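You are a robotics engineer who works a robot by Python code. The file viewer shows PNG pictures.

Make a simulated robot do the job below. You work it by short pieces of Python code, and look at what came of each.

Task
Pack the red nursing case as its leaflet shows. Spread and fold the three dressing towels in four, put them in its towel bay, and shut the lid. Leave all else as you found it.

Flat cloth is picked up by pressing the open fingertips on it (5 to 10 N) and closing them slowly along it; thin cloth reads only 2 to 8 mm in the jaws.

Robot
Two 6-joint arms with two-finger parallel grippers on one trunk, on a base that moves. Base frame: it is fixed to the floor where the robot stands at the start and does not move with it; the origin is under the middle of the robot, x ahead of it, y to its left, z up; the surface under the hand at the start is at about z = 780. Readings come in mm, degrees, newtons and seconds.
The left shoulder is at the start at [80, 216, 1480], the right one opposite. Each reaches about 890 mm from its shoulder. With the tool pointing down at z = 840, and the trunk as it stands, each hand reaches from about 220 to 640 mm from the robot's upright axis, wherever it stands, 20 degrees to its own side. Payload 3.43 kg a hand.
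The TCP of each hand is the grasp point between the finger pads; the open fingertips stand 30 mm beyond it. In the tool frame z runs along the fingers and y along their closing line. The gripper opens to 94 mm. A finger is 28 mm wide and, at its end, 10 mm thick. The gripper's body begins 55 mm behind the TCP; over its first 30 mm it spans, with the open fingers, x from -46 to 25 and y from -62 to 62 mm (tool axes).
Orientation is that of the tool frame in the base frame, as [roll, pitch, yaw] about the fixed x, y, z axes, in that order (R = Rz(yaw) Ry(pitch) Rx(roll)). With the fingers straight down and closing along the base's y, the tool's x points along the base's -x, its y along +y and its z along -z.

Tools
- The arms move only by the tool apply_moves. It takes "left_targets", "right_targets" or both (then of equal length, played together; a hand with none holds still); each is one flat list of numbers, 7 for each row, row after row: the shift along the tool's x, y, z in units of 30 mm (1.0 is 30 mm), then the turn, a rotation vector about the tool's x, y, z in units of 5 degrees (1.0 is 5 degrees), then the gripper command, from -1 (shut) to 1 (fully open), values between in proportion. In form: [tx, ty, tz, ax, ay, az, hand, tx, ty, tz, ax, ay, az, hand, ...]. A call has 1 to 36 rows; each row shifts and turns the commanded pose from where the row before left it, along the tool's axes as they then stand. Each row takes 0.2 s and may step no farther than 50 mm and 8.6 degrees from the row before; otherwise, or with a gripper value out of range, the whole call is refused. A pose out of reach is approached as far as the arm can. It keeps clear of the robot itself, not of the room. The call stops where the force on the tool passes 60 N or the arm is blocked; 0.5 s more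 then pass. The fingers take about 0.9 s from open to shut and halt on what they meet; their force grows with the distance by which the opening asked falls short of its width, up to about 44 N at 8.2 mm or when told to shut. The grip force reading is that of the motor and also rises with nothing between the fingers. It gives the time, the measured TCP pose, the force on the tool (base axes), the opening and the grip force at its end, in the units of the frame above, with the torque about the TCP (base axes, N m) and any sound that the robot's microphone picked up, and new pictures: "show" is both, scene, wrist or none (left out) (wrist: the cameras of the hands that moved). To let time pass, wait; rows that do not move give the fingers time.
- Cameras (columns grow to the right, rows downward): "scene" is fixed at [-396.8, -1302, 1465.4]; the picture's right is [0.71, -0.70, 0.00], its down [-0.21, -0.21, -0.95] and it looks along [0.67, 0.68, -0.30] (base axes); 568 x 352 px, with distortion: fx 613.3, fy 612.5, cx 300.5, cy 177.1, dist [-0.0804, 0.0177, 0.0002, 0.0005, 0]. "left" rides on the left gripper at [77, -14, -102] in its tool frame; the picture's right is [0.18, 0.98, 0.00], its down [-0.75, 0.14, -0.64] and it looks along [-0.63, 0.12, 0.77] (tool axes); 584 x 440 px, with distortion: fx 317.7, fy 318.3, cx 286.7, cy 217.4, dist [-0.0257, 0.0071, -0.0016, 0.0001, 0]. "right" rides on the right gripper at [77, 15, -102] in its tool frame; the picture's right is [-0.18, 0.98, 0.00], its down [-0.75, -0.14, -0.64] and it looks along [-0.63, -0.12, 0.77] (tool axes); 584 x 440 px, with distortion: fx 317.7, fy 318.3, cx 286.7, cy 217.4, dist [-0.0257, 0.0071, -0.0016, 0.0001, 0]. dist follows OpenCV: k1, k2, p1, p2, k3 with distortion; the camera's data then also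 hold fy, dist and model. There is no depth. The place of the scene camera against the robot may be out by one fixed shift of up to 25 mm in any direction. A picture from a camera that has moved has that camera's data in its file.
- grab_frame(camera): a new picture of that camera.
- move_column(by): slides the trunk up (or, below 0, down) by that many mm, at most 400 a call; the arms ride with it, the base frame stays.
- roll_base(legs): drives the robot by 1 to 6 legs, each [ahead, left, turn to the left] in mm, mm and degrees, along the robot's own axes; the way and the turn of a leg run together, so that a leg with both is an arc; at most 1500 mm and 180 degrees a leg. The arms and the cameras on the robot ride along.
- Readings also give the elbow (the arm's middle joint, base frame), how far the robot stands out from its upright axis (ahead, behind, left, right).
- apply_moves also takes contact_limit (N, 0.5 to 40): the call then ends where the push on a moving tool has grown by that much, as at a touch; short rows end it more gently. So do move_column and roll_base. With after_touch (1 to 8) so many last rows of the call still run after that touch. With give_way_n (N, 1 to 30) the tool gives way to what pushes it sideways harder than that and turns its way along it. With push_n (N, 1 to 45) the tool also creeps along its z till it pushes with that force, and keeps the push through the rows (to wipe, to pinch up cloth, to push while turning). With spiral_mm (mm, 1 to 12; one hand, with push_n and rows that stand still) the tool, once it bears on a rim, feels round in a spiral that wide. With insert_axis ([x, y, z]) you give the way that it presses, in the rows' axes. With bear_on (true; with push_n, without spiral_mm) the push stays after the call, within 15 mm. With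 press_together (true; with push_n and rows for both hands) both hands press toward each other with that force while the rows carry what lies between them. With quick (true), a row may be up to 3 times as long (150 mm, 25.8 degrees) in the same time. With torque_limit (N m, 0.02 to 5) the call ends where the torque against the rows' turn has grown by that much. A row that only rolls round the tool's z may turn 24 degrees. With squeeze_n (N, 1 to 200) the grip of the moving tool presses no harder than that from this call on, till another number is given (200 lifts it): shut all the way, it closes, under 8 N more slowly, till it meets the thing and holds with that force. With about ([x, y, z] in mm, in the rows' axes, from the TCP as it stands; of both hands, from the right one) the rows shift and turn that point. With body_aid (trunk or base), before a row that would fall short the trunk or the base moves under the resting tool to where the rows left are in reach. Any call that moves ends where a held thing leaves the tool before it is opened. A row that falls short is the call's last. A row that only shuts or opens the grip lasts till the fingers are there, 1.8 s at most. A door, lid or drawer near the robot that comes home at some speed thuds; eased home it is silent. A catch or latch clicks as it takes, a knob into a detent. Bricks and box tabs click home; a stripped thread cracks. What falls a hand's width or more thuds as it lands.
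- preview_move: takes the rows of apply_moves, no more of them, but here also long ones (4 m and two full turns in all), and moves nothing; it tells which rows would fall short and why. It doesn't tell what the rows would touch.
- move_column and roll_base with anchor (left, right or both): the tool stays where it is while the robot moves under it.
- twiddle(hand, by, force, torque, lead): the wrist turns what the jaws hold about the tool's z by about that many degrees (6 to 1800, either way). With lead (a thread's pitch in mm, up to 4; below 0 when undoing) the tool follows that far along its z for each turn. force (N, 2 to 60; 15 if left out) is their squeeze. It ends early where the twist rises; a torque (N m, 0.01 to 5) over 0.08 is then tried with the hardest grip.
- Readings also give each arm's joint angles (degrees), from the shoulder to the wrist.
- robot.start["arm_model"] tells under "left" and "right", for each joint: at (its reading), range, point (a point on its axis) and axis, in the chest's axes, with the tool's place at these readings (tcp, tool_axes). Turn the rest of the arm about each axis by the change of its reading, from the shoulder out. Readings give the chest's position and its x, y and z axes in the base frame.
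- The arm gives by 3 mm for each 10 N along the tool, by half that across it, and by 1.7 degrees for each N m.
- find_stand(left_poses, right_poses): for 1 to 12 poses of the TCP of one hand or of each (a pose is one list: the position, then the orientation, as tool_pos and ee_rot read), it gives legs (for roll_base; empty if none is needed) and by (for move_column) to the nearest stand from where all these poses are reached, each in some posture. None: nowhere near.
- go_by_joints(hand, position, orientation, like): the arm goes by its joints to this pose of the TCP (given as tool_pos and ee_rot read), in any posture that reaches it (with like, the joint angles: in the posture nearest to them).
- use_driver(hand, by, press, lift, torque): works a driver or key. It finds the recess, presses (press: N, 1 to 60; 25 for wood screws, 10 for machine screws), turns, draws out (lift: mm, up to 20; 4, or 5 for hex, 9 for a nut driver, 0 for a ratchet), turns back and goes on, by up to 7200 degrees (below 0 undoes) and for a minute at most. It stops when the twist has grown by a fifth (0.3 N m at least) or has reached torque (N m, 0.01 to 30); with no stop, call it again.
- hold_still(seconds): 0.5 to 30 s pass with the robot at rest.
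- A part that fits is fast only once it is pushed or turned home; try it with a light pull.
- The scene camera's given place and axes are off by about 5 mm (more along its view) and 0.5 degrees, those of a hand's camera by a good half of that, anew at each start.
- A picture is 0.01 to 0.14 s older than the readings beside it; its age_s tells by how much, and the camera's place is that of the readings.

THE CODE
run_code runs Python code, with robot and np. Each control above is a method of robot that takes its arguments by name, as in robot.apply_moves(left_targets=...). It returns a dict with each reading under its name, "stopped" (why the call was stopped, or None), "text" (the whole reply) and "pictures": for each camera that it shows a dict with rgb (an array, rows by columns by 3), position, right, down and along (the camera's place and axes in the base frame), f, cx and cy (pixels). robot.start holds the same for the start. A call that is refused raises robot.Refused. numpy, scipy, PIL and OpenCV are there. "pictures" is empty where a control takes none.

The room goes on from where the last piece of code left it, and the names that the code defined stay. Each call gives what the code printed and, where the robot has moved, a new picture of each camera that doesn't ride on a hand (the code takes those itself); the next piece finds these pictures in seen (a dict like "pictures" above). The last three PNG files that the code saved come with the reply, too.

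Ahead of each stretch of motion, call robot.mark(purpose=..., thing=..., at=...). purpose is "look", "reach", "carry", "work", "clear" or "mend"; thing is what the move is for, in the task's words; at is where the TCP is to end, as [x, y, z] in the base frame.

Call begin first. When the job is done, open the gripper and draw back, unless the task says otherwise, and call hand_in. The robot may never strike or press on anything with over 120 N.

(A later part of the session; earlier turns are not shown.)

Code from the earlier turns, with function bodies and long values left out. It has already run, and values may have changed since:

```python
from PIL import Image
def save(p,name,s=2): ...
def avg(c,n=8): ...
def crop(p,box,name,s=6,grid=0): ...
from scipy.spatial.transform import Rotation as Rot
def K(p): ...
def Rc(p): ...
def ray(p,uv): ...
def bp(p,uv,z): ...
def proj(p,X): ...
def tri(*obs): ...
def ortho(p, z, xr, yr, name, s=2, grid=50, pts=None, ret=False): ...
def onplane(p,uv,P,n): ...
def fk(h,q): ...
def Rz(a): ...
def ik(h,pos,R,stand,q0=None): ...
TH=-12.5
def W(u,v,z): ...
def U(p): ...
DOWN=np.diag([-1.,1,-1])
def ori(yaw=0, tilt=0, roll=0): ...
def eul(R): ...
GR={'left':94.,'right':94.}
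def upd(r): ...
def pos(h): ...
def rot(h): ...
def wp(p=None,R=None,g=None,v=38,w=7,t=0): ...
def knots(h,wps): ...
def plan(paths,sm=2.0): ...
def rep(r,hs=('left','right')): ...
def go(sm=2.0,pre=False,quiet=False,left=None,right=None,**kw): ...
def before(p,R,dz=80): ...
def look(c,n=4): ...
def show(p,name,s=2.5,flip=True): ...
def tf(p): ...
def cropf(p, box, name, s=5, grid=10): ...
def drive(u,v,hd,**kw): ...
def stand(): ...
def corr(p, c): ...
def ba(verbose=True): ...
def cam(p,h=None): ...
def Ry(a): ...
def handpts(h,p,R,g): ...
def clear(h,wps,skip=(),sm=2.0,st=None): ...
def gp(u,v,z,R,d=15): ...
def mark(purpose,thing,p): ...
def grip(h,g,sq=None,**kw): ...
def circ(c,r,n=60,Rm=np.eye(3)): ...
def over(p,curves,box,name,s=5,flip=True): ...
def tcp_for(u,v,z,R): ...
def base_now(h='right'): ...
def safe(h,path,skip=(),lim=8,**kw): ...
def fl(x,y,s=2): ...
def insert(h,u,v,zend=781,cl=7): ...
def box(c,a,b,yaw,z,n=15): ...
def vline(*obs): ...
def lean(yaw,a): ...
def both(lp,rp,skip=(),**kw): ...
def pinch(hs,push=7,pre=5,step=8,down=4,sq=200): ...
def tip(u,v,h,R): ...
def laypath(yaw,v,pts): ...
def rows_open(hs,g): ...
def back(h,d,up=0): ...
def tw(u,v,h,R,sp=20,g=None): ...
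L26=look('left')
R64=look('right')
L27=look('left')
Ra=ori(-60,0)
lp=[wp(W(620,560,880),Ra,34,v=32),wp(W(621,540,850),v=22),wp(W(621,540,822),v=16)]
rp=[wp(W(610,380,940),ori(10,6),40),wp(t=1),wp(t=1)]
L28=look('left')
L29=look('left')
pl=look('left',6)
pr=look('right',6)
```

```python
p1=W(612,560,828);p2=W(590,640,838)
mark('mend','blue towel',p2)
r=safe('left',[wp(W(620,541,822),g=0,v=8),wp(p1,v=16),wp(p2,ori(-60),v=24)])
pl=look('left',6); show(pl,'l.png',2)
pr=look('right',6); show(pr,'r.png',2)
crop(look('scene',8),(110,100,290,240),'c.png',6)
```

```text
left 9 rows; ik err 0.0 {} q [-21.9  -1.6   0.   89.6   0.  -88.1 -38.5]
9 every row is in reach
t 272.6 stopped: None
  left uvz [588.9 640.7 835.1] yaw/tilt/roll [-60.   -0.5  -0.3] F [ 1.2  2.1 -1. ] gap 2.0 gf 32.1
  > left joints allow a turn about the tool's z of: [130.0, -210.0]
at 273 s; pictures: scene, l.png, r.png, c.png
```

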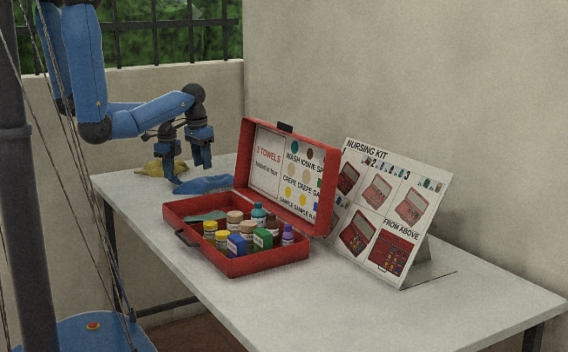

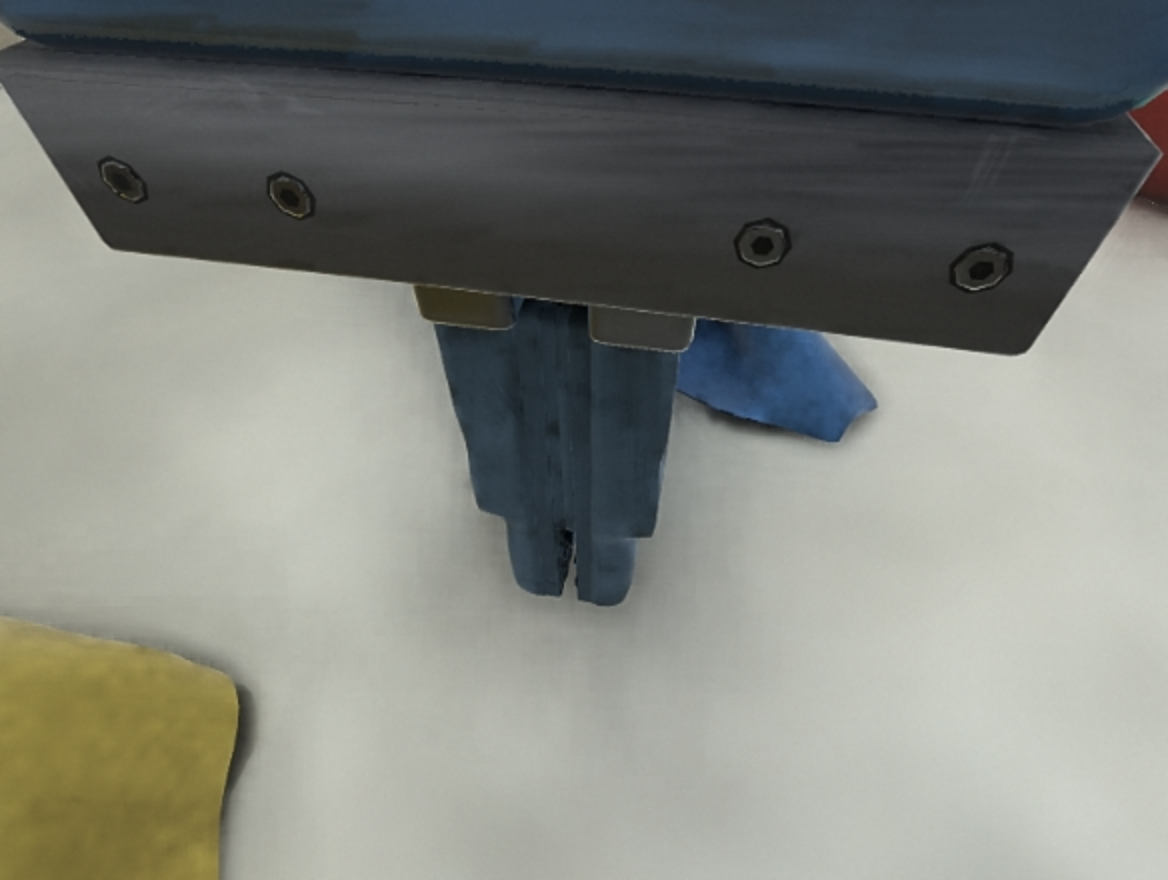

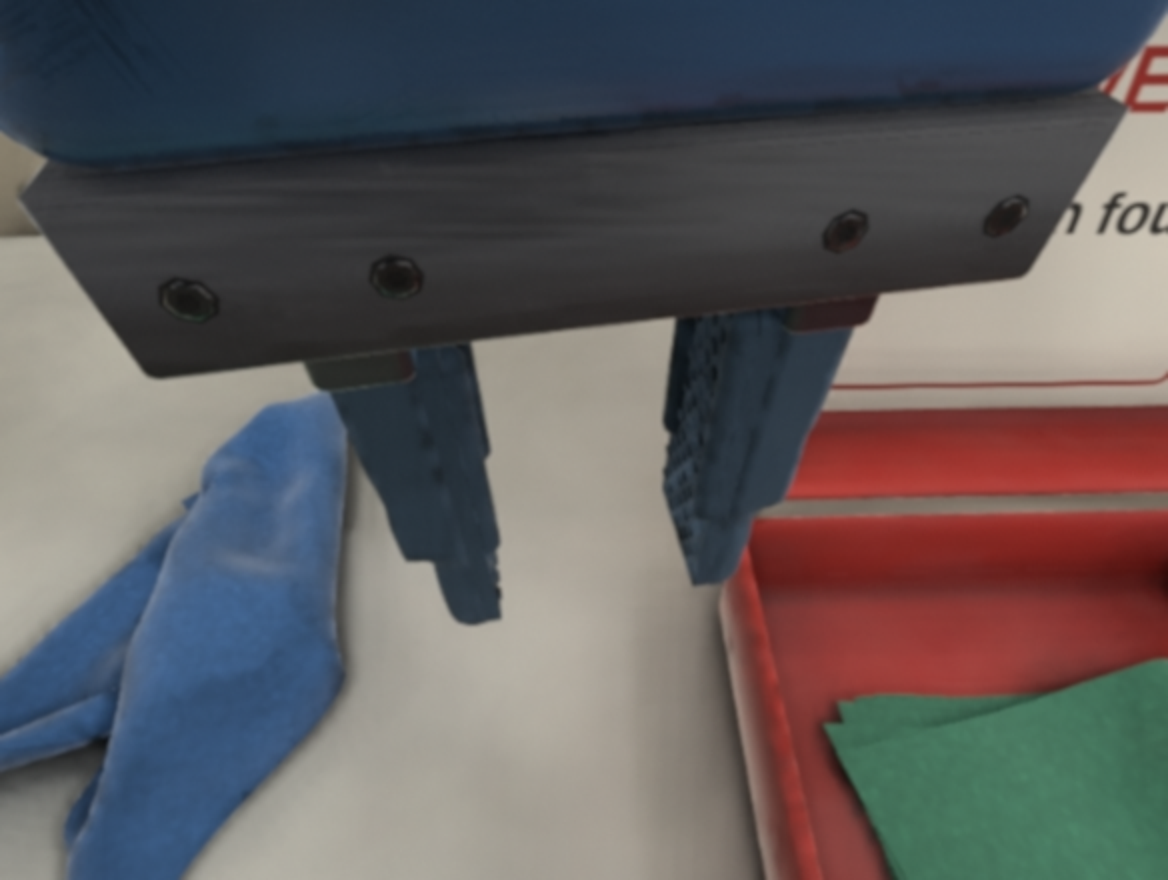

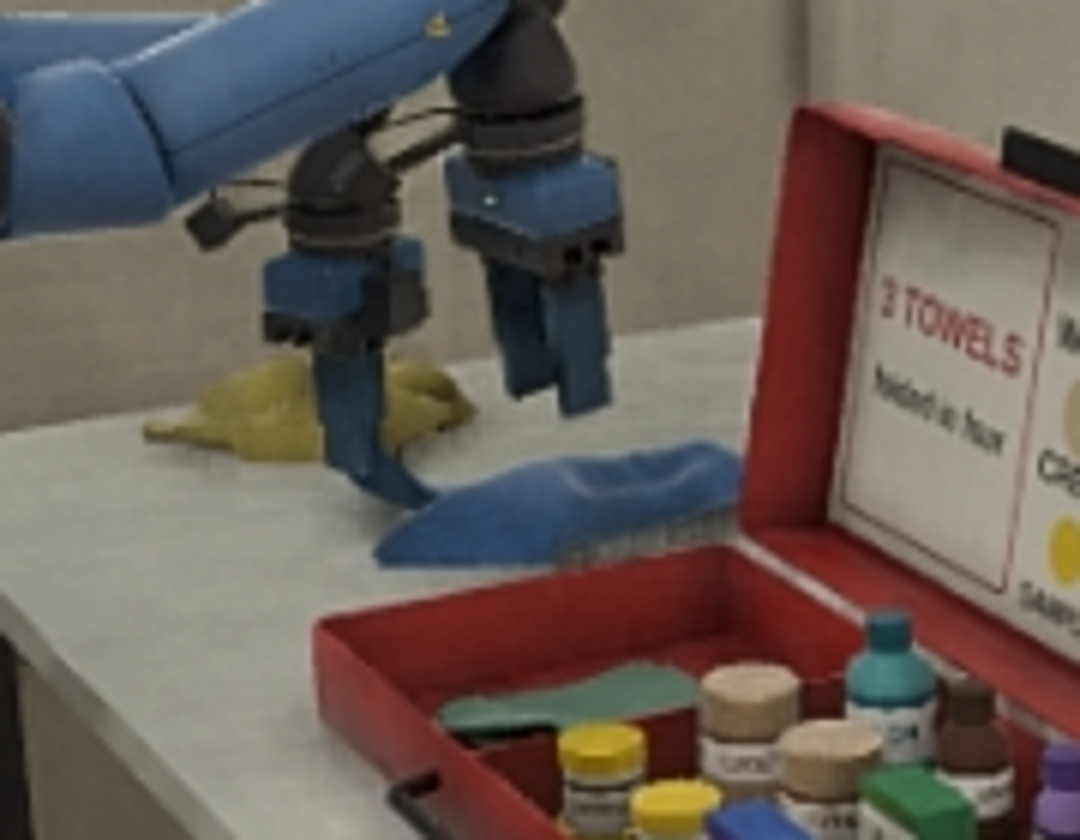

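```python
cl=cam(pl);cr=cam(pr)
for q in [(877,405),(840,441),(680,392),(825,335)]:
    print(q,bp(cl,fl(*q,2),785).round(0),bp(cl,fl(*q,2),795).round(0))
ortho(cr,788,(480,900),(380,720),'o1.png',2.2,50)
ortho(cl,788,(440,740),(400,760),'o2.png',2.5,50)
cropf(pl,(320,140,460,240),'l.png',8) if False else None
im=Image.fromarray(pl['rgb']).rotate(180).crop((320,140,460,240)).resize((1120,800),Image.BICUBIC);im.save('l.png')
```

```text
(877, 405) [558. 533. 785.] [556. 544. 795.]
(840, 441) [560. 554. 785.] [558. 564. 795.]
(680, 392) [608. 569. 785.] [603. 577. 795.]
(825, 335) [586. 513. 785.] [583. 526. 795.]
at 273 s; pictures: o1.png, o2.png, l.png
```

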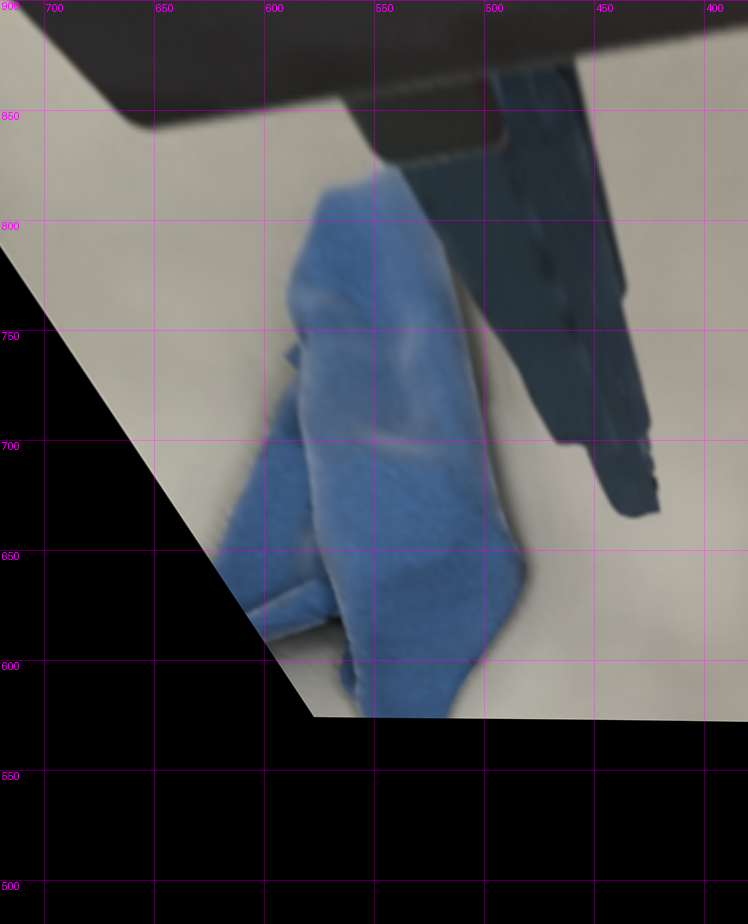

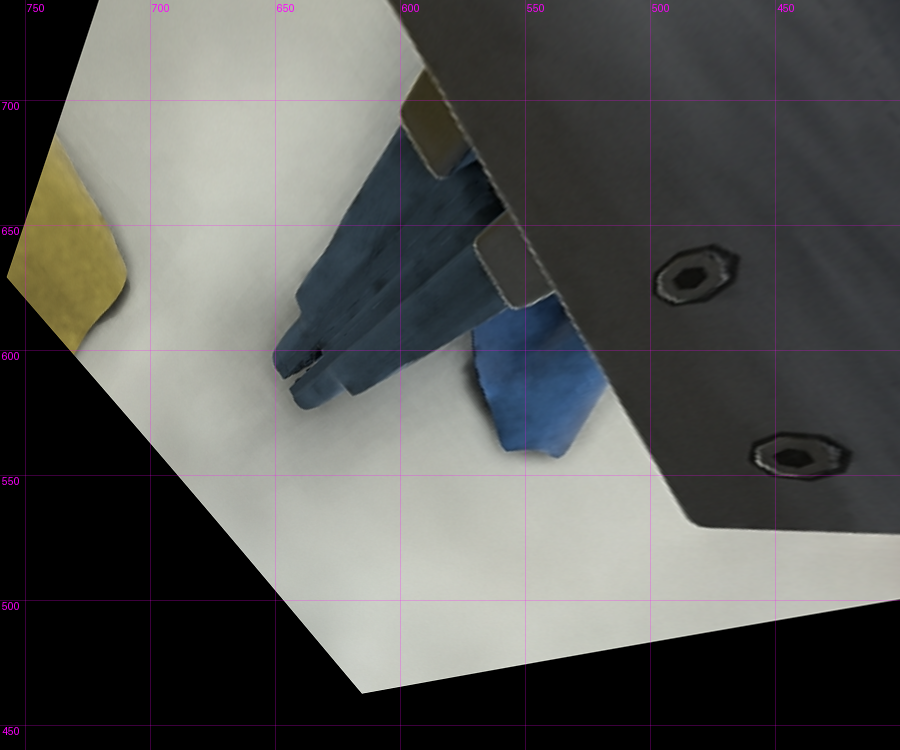

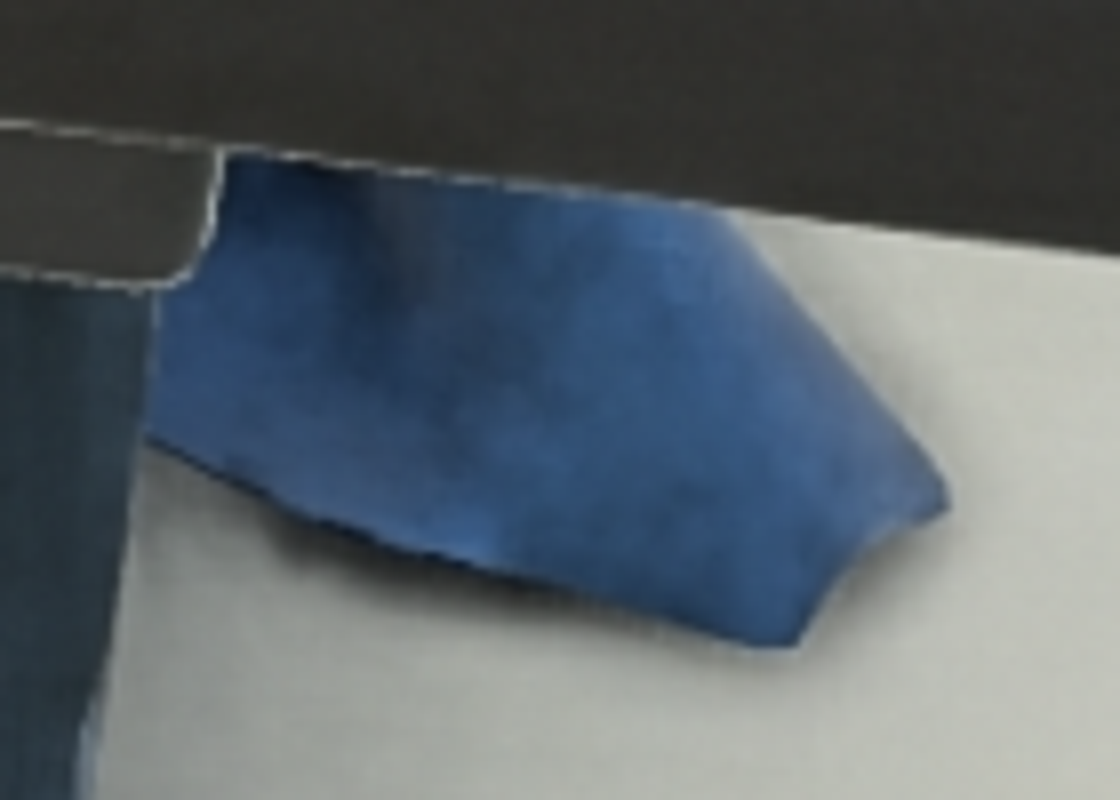

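```python
Rl=ori(-60,0,-28);tl=U(pos('left')+30*rot('left')[:,2]);print(tl)
lp=[wp(tip(tl[0],tl[1]+4,28,Rl),Rl,0,v=15,w=5)]
Rr=ori(-10,0)
rp=[wp(W(572,520,905),Rr,44,v=32),wp(W(568,544,858),Rr,44,v=18)]
clear('left',lp);clear('right',rp);go(left=lp,right=rp+[wp(W(568,545,812),v=18)],pre=True)
A,ra=handpts('left',lp[0]['p'],Rl,0);B,rb=handpts('right',W(568,545,812),Rr,44)
d=np.linalg.norm(A[:,None]-B[None],axis=2)-ra[:,None]-rb[None];print(d.min())
print(np.round([U(a) for a in A]).tolist(),ra)
```

```text
[588.6 640.9 805.1]
left 8 rows; ik err 0.0 {} q [  -9.5   12.1    0.    68.1   17.6 -102.1  -50.6]
right 10 rows; ik err 0.0 {} q [-35.    0.9   0.   90.5   0.  -91.4  45.4]
13 every row is in reach
13.816140527264128
[[596.0, 633.0, 810.0], [586.0, 627.0, 815.0], [582.0, 657.0, 810.0], [572.0, 652.0, 815.0], [604.0, 637.0, 827.0], [594.0, 632.0, 833.0], [590.0, 662.0, 827.0], [580.0, 656.0, 833.0], [606.0, 639.0, 832.0], [587.0, 628.0, 843.0], [592.0, 663.0, 832.0], [573.0, 652.0, 843.0], [618.0, 646.0, 858.0], [600.0, 635.0, 869.0], [604.0, 670.0, 858.0], [586.0, 659.0, 869.0], [630.0, 653.0, 885.0], [612.0, 642.0, 896.0], [616.0, 677.0, 885.0], [598.0, 666.0, 896.0], [596.0, 633.0, 810.0], [605.0, 638.0, 804.0], [582.0, 657.0, 810.0], [591.0, 662.0, 804.0], [604.0, 637.0, 827.0], [614.0, 643.0, 821.0], [590.0, 662.0, 827.0], [600.0, 667.0, 821.0], [606.0, 639.0, 832.0], [624.0, 649.0, 820.0], [592.0, 663.0, 832.0], [610.0, 673.0, 820.0], [618.0, 646.0, 858.0], [636.0, 656.0, 847.0], [604.0, 670.0, 858.0], [622.0, 681.0, 847.0], [630.0, 653.0, 885.0], [649.0, 663.0, 873.0], [616.0, 677.0, 885.0], [635.0, 688.0, 873.0], [599.0, 598.0, 914.0], [623.0, 612.0, 899.0], [646.0, 625.0, 885.0], [669.0, 638.0, 870.0], [694.0, 652.0, 855.0], [581.0, 629.0, 914.0], [605.0, 643.0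, 899.0], [628.0, 656.0, 885.0], [651.0, 669.0, 870.0], [676.0, 684.0, 855.0], [563.0, 659.0, 914.0], [588.0, 673.0, 899.0], [611.0, 686.0, 885.0], [634.0, 700.0, 870.0], [658.0, 714.0, 855.0], [611.0, 605.0, 940.0], [635.0, 619.0, 925.0], [658.0, 632.0, 911.0], [681.0, 645.0, 897.0], [706.0, 659.0, 882.0], [593.0, 636.0, 940.0], [617.0, 650.0, 925.0], [640.0, 663.0, 911.0], [663.0, 676.0, 897.0], [688.0, 691.0, 882.0], [575.0, 666.0, 940.0], [600.0, 680.0, 925.0], [623.0, 694.0, 911.0], [646.0, 707.0, 897.0], [670.0, 721.0, 882.0], [625.0, 613.0, 971.0], [650.0, 627.0, 956.0], [673.0, 640.0, 942.0], [696.0, 654.0, 928.0], [720.0, 668.0, 913.0], [607.0, 644.0, 971.0], [632.0, 658.0, 956.0], [655.0, 671.0, 942.0], [678.0, 685.0, 928.0], [702.0, 699.0, 913.0], [590.0, 674.0, 971.0], [614.0, 689.0, 956.0], [637.0, 702.0, 942.0], [660.0, 715.0, 928.0], [685.0, 729.0, 913.0], [593.0, 736.0, 933.0], [625.0, 723.0, 942.0], [658.0, 685.0, 960.0], [670.0, 692.0, 986.0], [684.0, 700.0, 1017.0], [668.0, 639.0, 933.0]] [ 0.  0.  0.  0.  0.  0.  0.  0.  0.  0.  0.  0.  0.  0.  0.  0.  0.  0.  0.  0.  0.  0.  0.  0.  0.  0.  0.  0.  0.  0.  0.  0.  0.  0.  0.  0.  0.  0.  0.
  0.  0.  0.  0.  0.  0.  0.  0.  0.  0.  0.  0.  0.  0.  0.  0.  0.  0.  0.  0.  0.  0.  0.  0.  0.  0.  0.  0.  0.  0.  0.  0.  0.  0.  0.  0.  0.  0.  0.
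  0.  0.  0.  0.  0.  0.  0. 22. 10. 45. 45. 46. 20.]
at 273 s; pictures: scene
```

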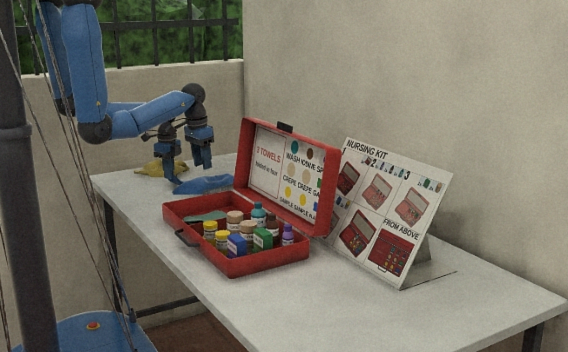

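```python
def side(yaw,a,b=0): return Rz(TH)@Rot.from_euler('y',-b,degrees=True).as_matrix()@Rot.from_euler('x',-a,degrees=True).as_matrix()@Rz(yaw)@DOWN
Rl=side(-60,28)
lp=[wp(tip(tl[0],tl[1]+3,27,Rl),Rl,0,v=15,w=5)]
A,ra=handpts('left',lp[0]['p'],Rl,0);B,rb=handpts('right',W(568,545,812),Rr,44)
d=np.linalg.norm(A[:,None]-B[None],axis=2)-ra[:,None]-rb[None];print(d.min(),(A[:,2]-ra)[40:].min(),Rl[:,2]@Rz(TH))
mark('mend','blue towel',W(568,545,812))
if d.min()>25:
    r=both(lp,rp)
    pr=look('right',6); show(pr,'r.png',2);cr=cam(pr)
    ortho(cr,786,(480,700),(440,660),'o1.png',4,20)
```

```text
19.048221486483286 858.8325694534722 [-0.  -0.5 -0.9]
at 273 s; pictures: none, as the robot has not moved
```

```python
def hh(pl_,Rl_,gl,pr_,Rr_,gr):
    A,ra=handpts('left',pl_,Rl_,gl);B,rb=handpts('right',pr_,Rr_,gr)
    d=np.linalg.norm(A[:,None]-B[None],axis=2)-ra[:,None]-rb[None];i,j=np.unravel_index(d.argmin(),d.shape)
    return round(d.min()),U(A[i]).round(),U(B[j]).round(),round((A[:,2]-ra)[40:].min())
for yw,a,dv in[(-60,28,3),(-60,36,3),(-45,36,3),(-45,36,10),(-60,40,6)]:
    R_=side(yw,a);print(yw,a,hh(tip(tl[0],tl[1]+dv,30,R_),R_,0,W(568,545,812),Rr,44))
```

```text
-60 28 (17, array([558., 621., 920.]), array([554., 610., 932.]), 862)
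-60 36 (28, array([558., 637., 922.]), array([554., 610., 932.]), 849)
-45 36 (31, array([577., 632., 925.]), array([589., 604., 932.]), 844)
-45 36 (37, array([577., 639., 925.]), array([589., 604., 932.]), 844)
-60 40 (38, array([558., 647., 922.]), array([554., 610., 932.]), 843)
at 273 s; pictures: none, as the robot has not moved
```

```python
Rl=side(-55,36)
lp=[wp(tip(tl[0],tl[1]+4,32,Rl),Rl,0,v=15,w=6)]
mark('mend','blue towel',W(568,545,812))
r=both(lp,rp)
pr=look('right',6); show(pr,'r.png',2);cr=cam(pr)
ortho(cr,786,(480,700),(440,660),'o1.png',4,20)
```

```text
left 9 rows; ik err 0.0 {} q [  2.6  -4.2   0.   85.2  36.1 -84.5 -62.8]
right 10 rows; ik err 0.0 {} q [-35.    0.9   0.   90.5   0.  -91.4  45.4]
10 every row is in reach
t 275.1 stopped: None
  left uvz [589.3 662.4 837.7] yaw/tilt/roll [-49.1  28.8 -22.8] F [ 0.5 -0.1  1.6] gap 2.0 gf 32.7
  right uvz [567.2 543.7 858.4] yaw/tilt/roll [-10.1   0.1   0. ] F [ 1.2 -0.5  1.7] gap 43.7 gf 0.0
  > left joints allow a turn about the tool's z of: [110.0, -230.0]
  > right joints allow a turn about the tool's z of: [120.0, -210.0]
at 275 s; pictures: scene, r.png, o1.png
```

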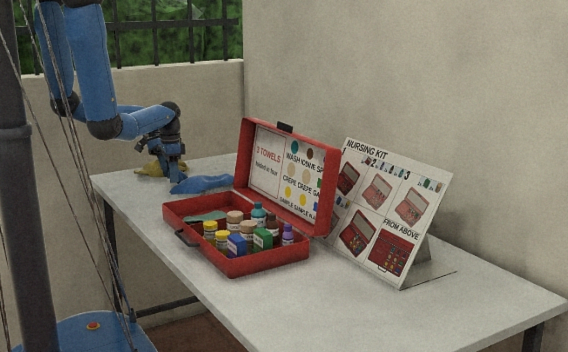

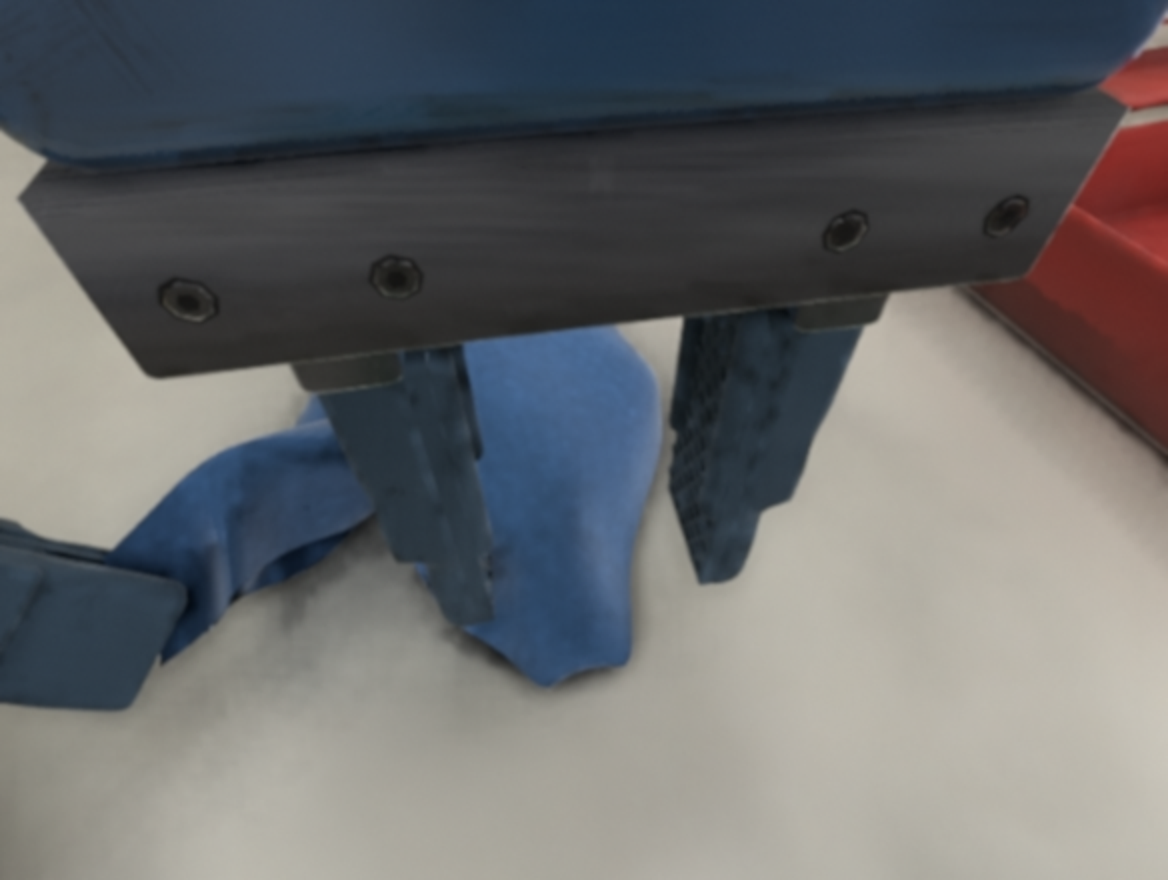

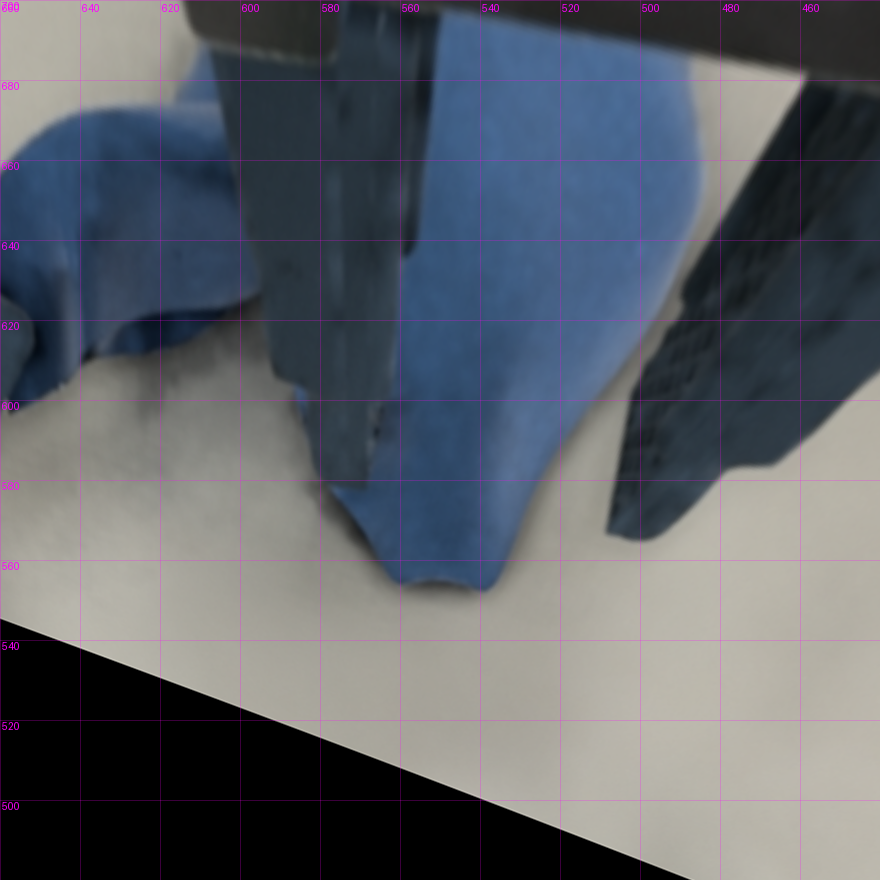

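```python
mark('mend','blue towel',W(563,551,812))
print(hh(pos('left'),rot('left'),0,W(563,551,812),Rr,44))
r=go(right=[wp(W(563.5,551,817),ori(-4),44,v=14)])
r=pinch(['right'],pre=4)
pr=look('right',6); show(pr,'r.png',2)
```

```text
(26, array([565., 636., 925.]), array([549., 616., 932.]), 849)
t 276.6 stopped: None
  right uvz [564.1 551.2 816.5] yaw/tilt/roll [-4.1 -0.  -0.1] F [-0.2  1.  -0.2] gap 43.7 gf 0.0
  > right joints allow a turn about the tool's z of: [130.0, -210.0]
t 285.3 stopped: None
  right uvz [564.7 552.  812. ] yaw/tilt/roll [-3.7 -0.   0.4] F [-2.6 -0.7  8.5] gap 0.0 gf 7.5
  > right joints allow a turn about the tool's z of: [130.0, -210.0]
at 285 s; pictures: scene, r.png
```

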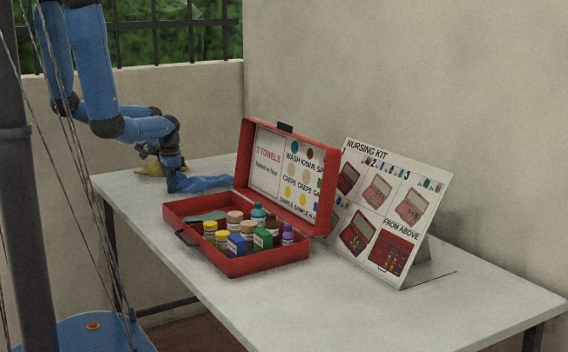

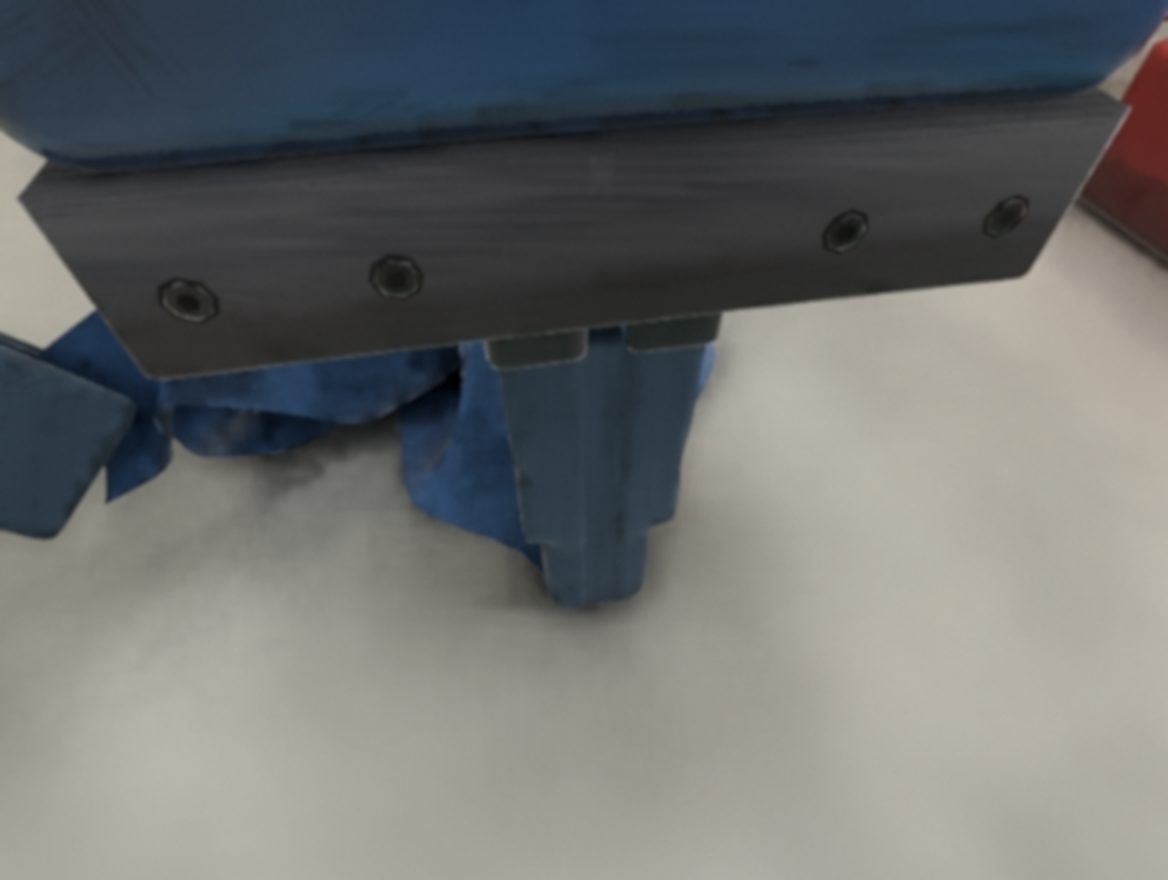

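```python
mark('mend','blue towel',W(566,530,850))
r=go(right=[wp(W(565,549,824),g=0,v=8),wp(W(566,530,852),ori(0),v=16)])
pr=look('right',6); show(pr,'r.png',2)
crop(look('scene',8),(110,100,290,240),'c.png',6)
```

```text
t 286.4 stopped: stopped in row 4 (right hand): the held thing left the tool; the commanded pose is now the measured one
  right uvz [564.6 541.  831.6] yaw/tilt/roll [-2.4 -0.2  0.1] F [-0.7 -0.8  0.4] gap 0.0 gf 7.5
  > right joints allow a turn about the tool's z of: [130.0, -210.0]
  > stopped in row 4 (right hand): the held thing left the tool; the commanded pose is now the measured one
at 286 s; pictures: scene, r.png, c.png
```

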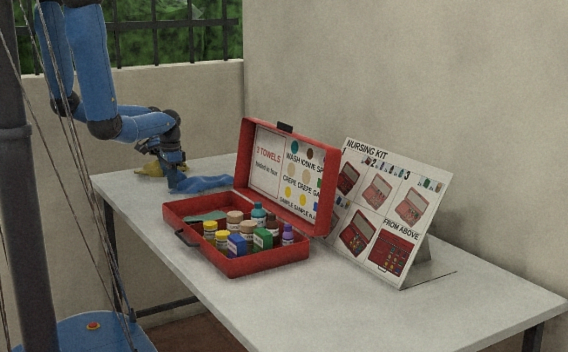

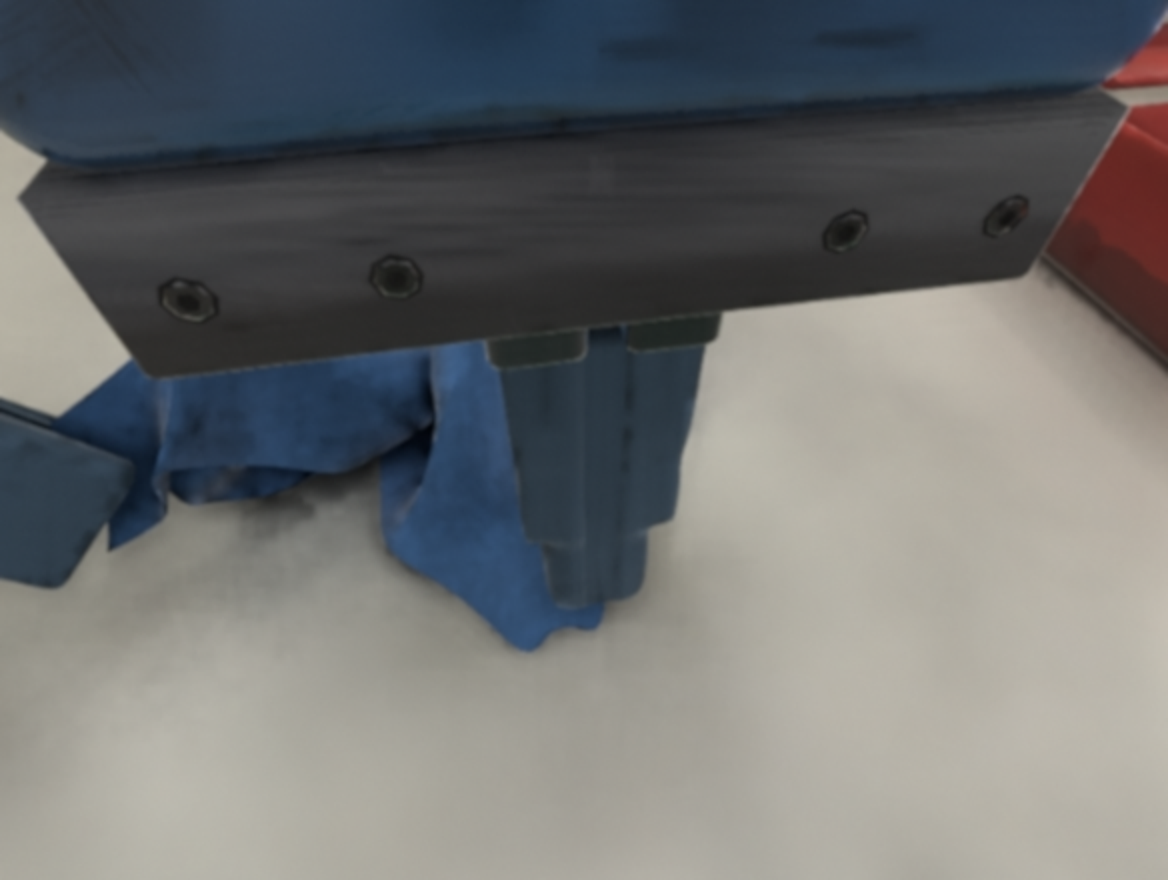

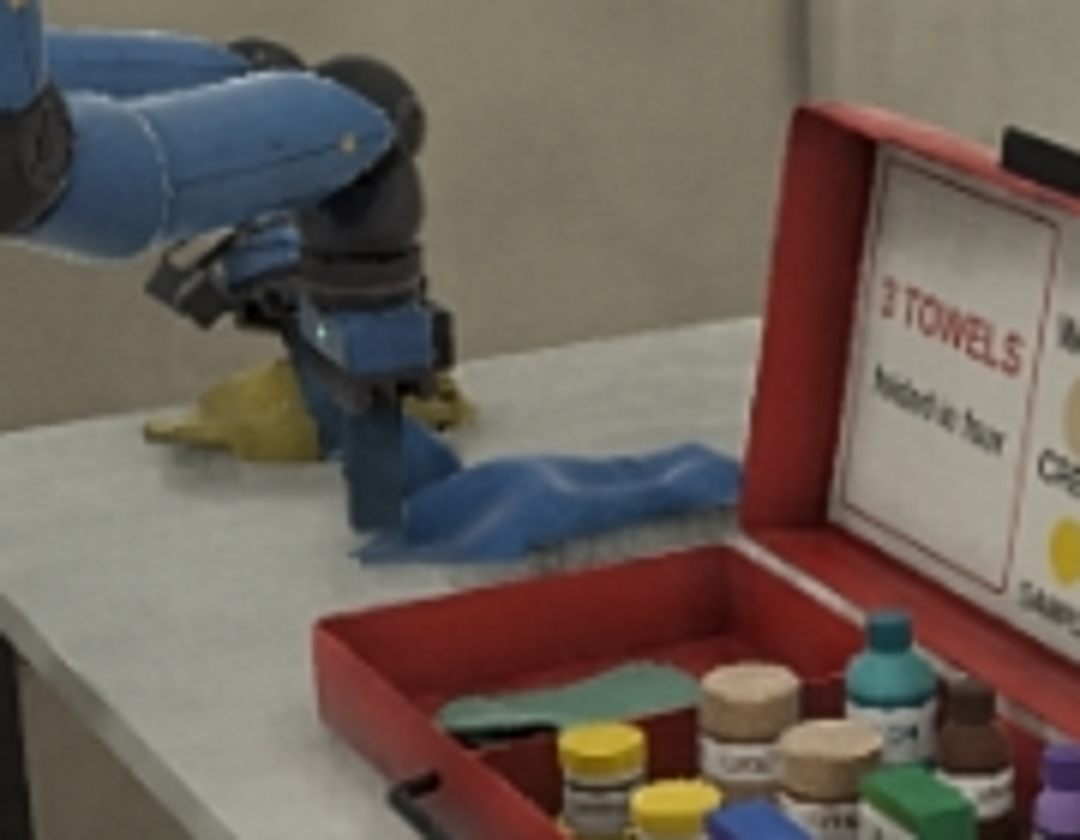

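```python
pr=look('right',10);cr=cam(pr)
ortho(cr,785,(510,660),(490,660),'o1.png',6,20)
im=Image.fromarray(pr['rgb']).rotate(180).crop((40,160,340,340)).resize((1200,720),Image.BICUBIC);im=Image.fromarray(np.clip((np.array(im)/255.)**0.7*300,0,255).astype('uint8'));im.save('r.png')
pl=look('left',6); show(pl,'l.png',2)
```

```text
at 286 s; pictures: o1.png, r.png, l.png
```

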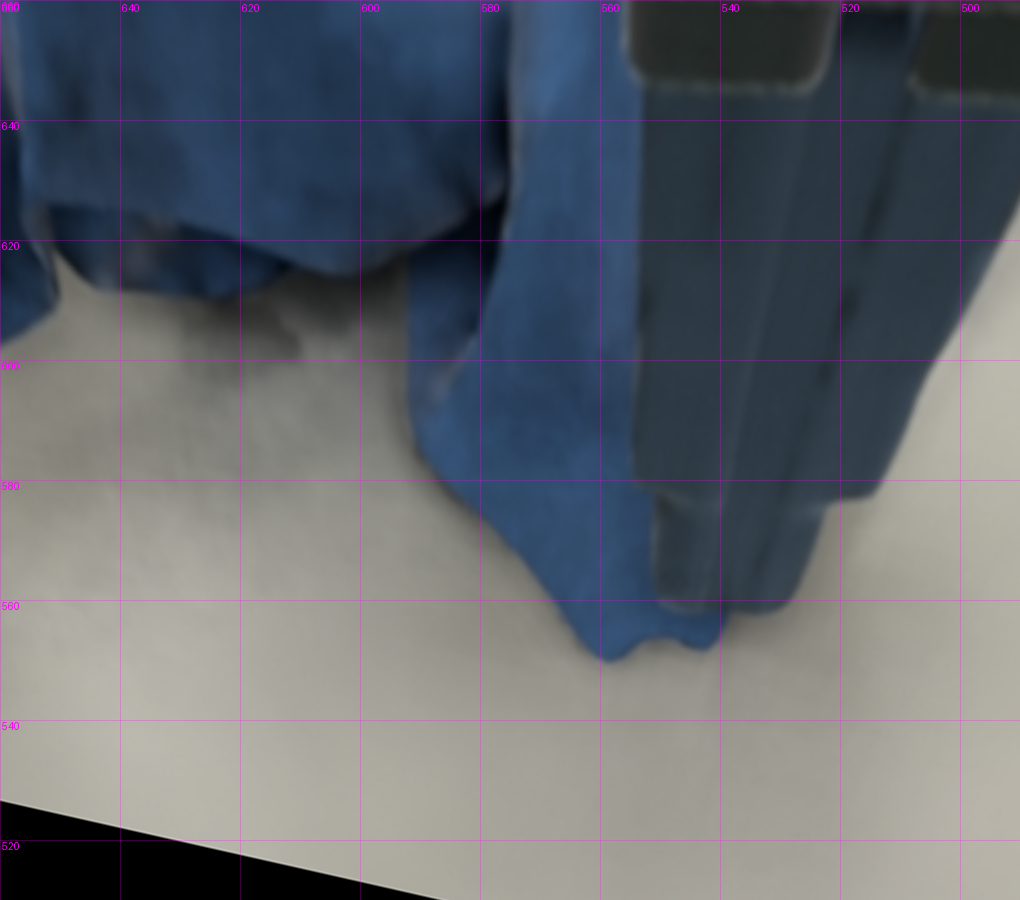

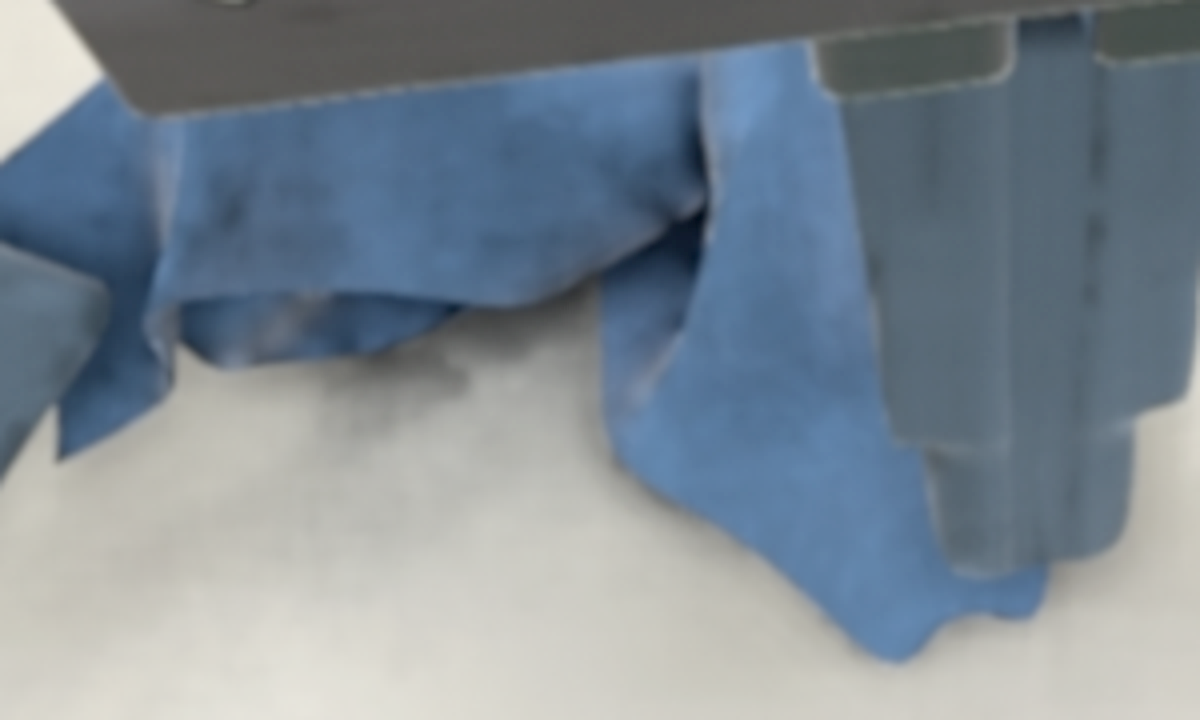

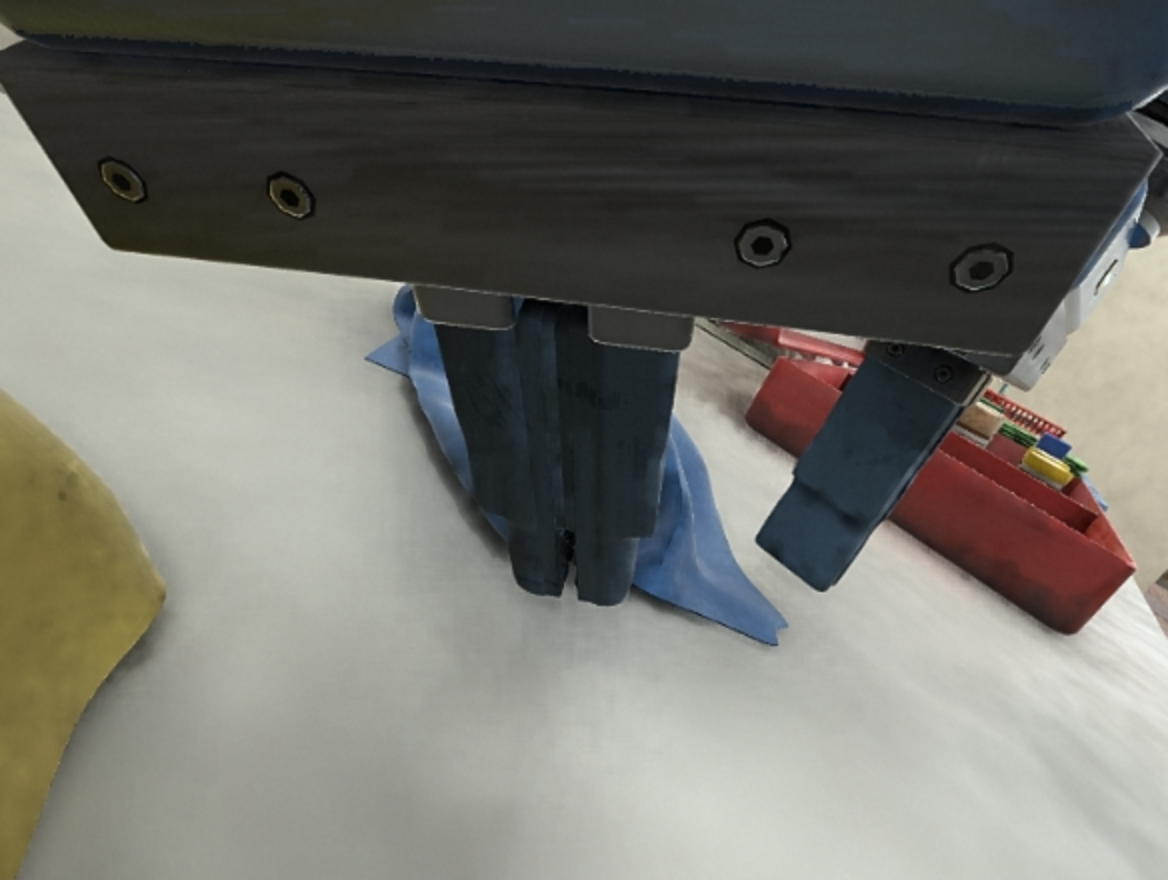

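```python
mark('mend','blue towel',W(580,554,812))
print(hh(pos('left'),rot('left'),0,W(580,554,812),ori(-2),52))
r=go(right=[wp(W(577,552,836),ori(-2),52,v=8,t=4),wp(W(580,554,818),ori(-2),52,v=10)])
r=pinch(['right'],push=6,pre=3)
pr=look('right',6); show(pr,'r.png',2)
pl=look('left',6); show(pl,'l.png',2)
```

```text
(21, array([565., 636., 925.]), array([557., 617., 932.]), 849)
t 288.3 stopped: None
  right uvz [580.3 554.3 818.2] yaw/tilt/roll [-2.  -0.2  0.1] F [0.1 1.6 1.4] gap 52.2 gf 0.1
  > right joints allow a turn about the tool's z of: [130.0, -210.0]
t 292.7 stopped: None
  right uvz [580.4 554.4 812. ] yaw/tilt/roll [-2.3  0.4 -0. ] F [-1.1  1.3  4.7] gap 5.1 gf 43.6
  > right joints allow a turn about the tool's z of: [130.0, -210.0]
at 293 s; pictures: scene, r.png, l.png
```

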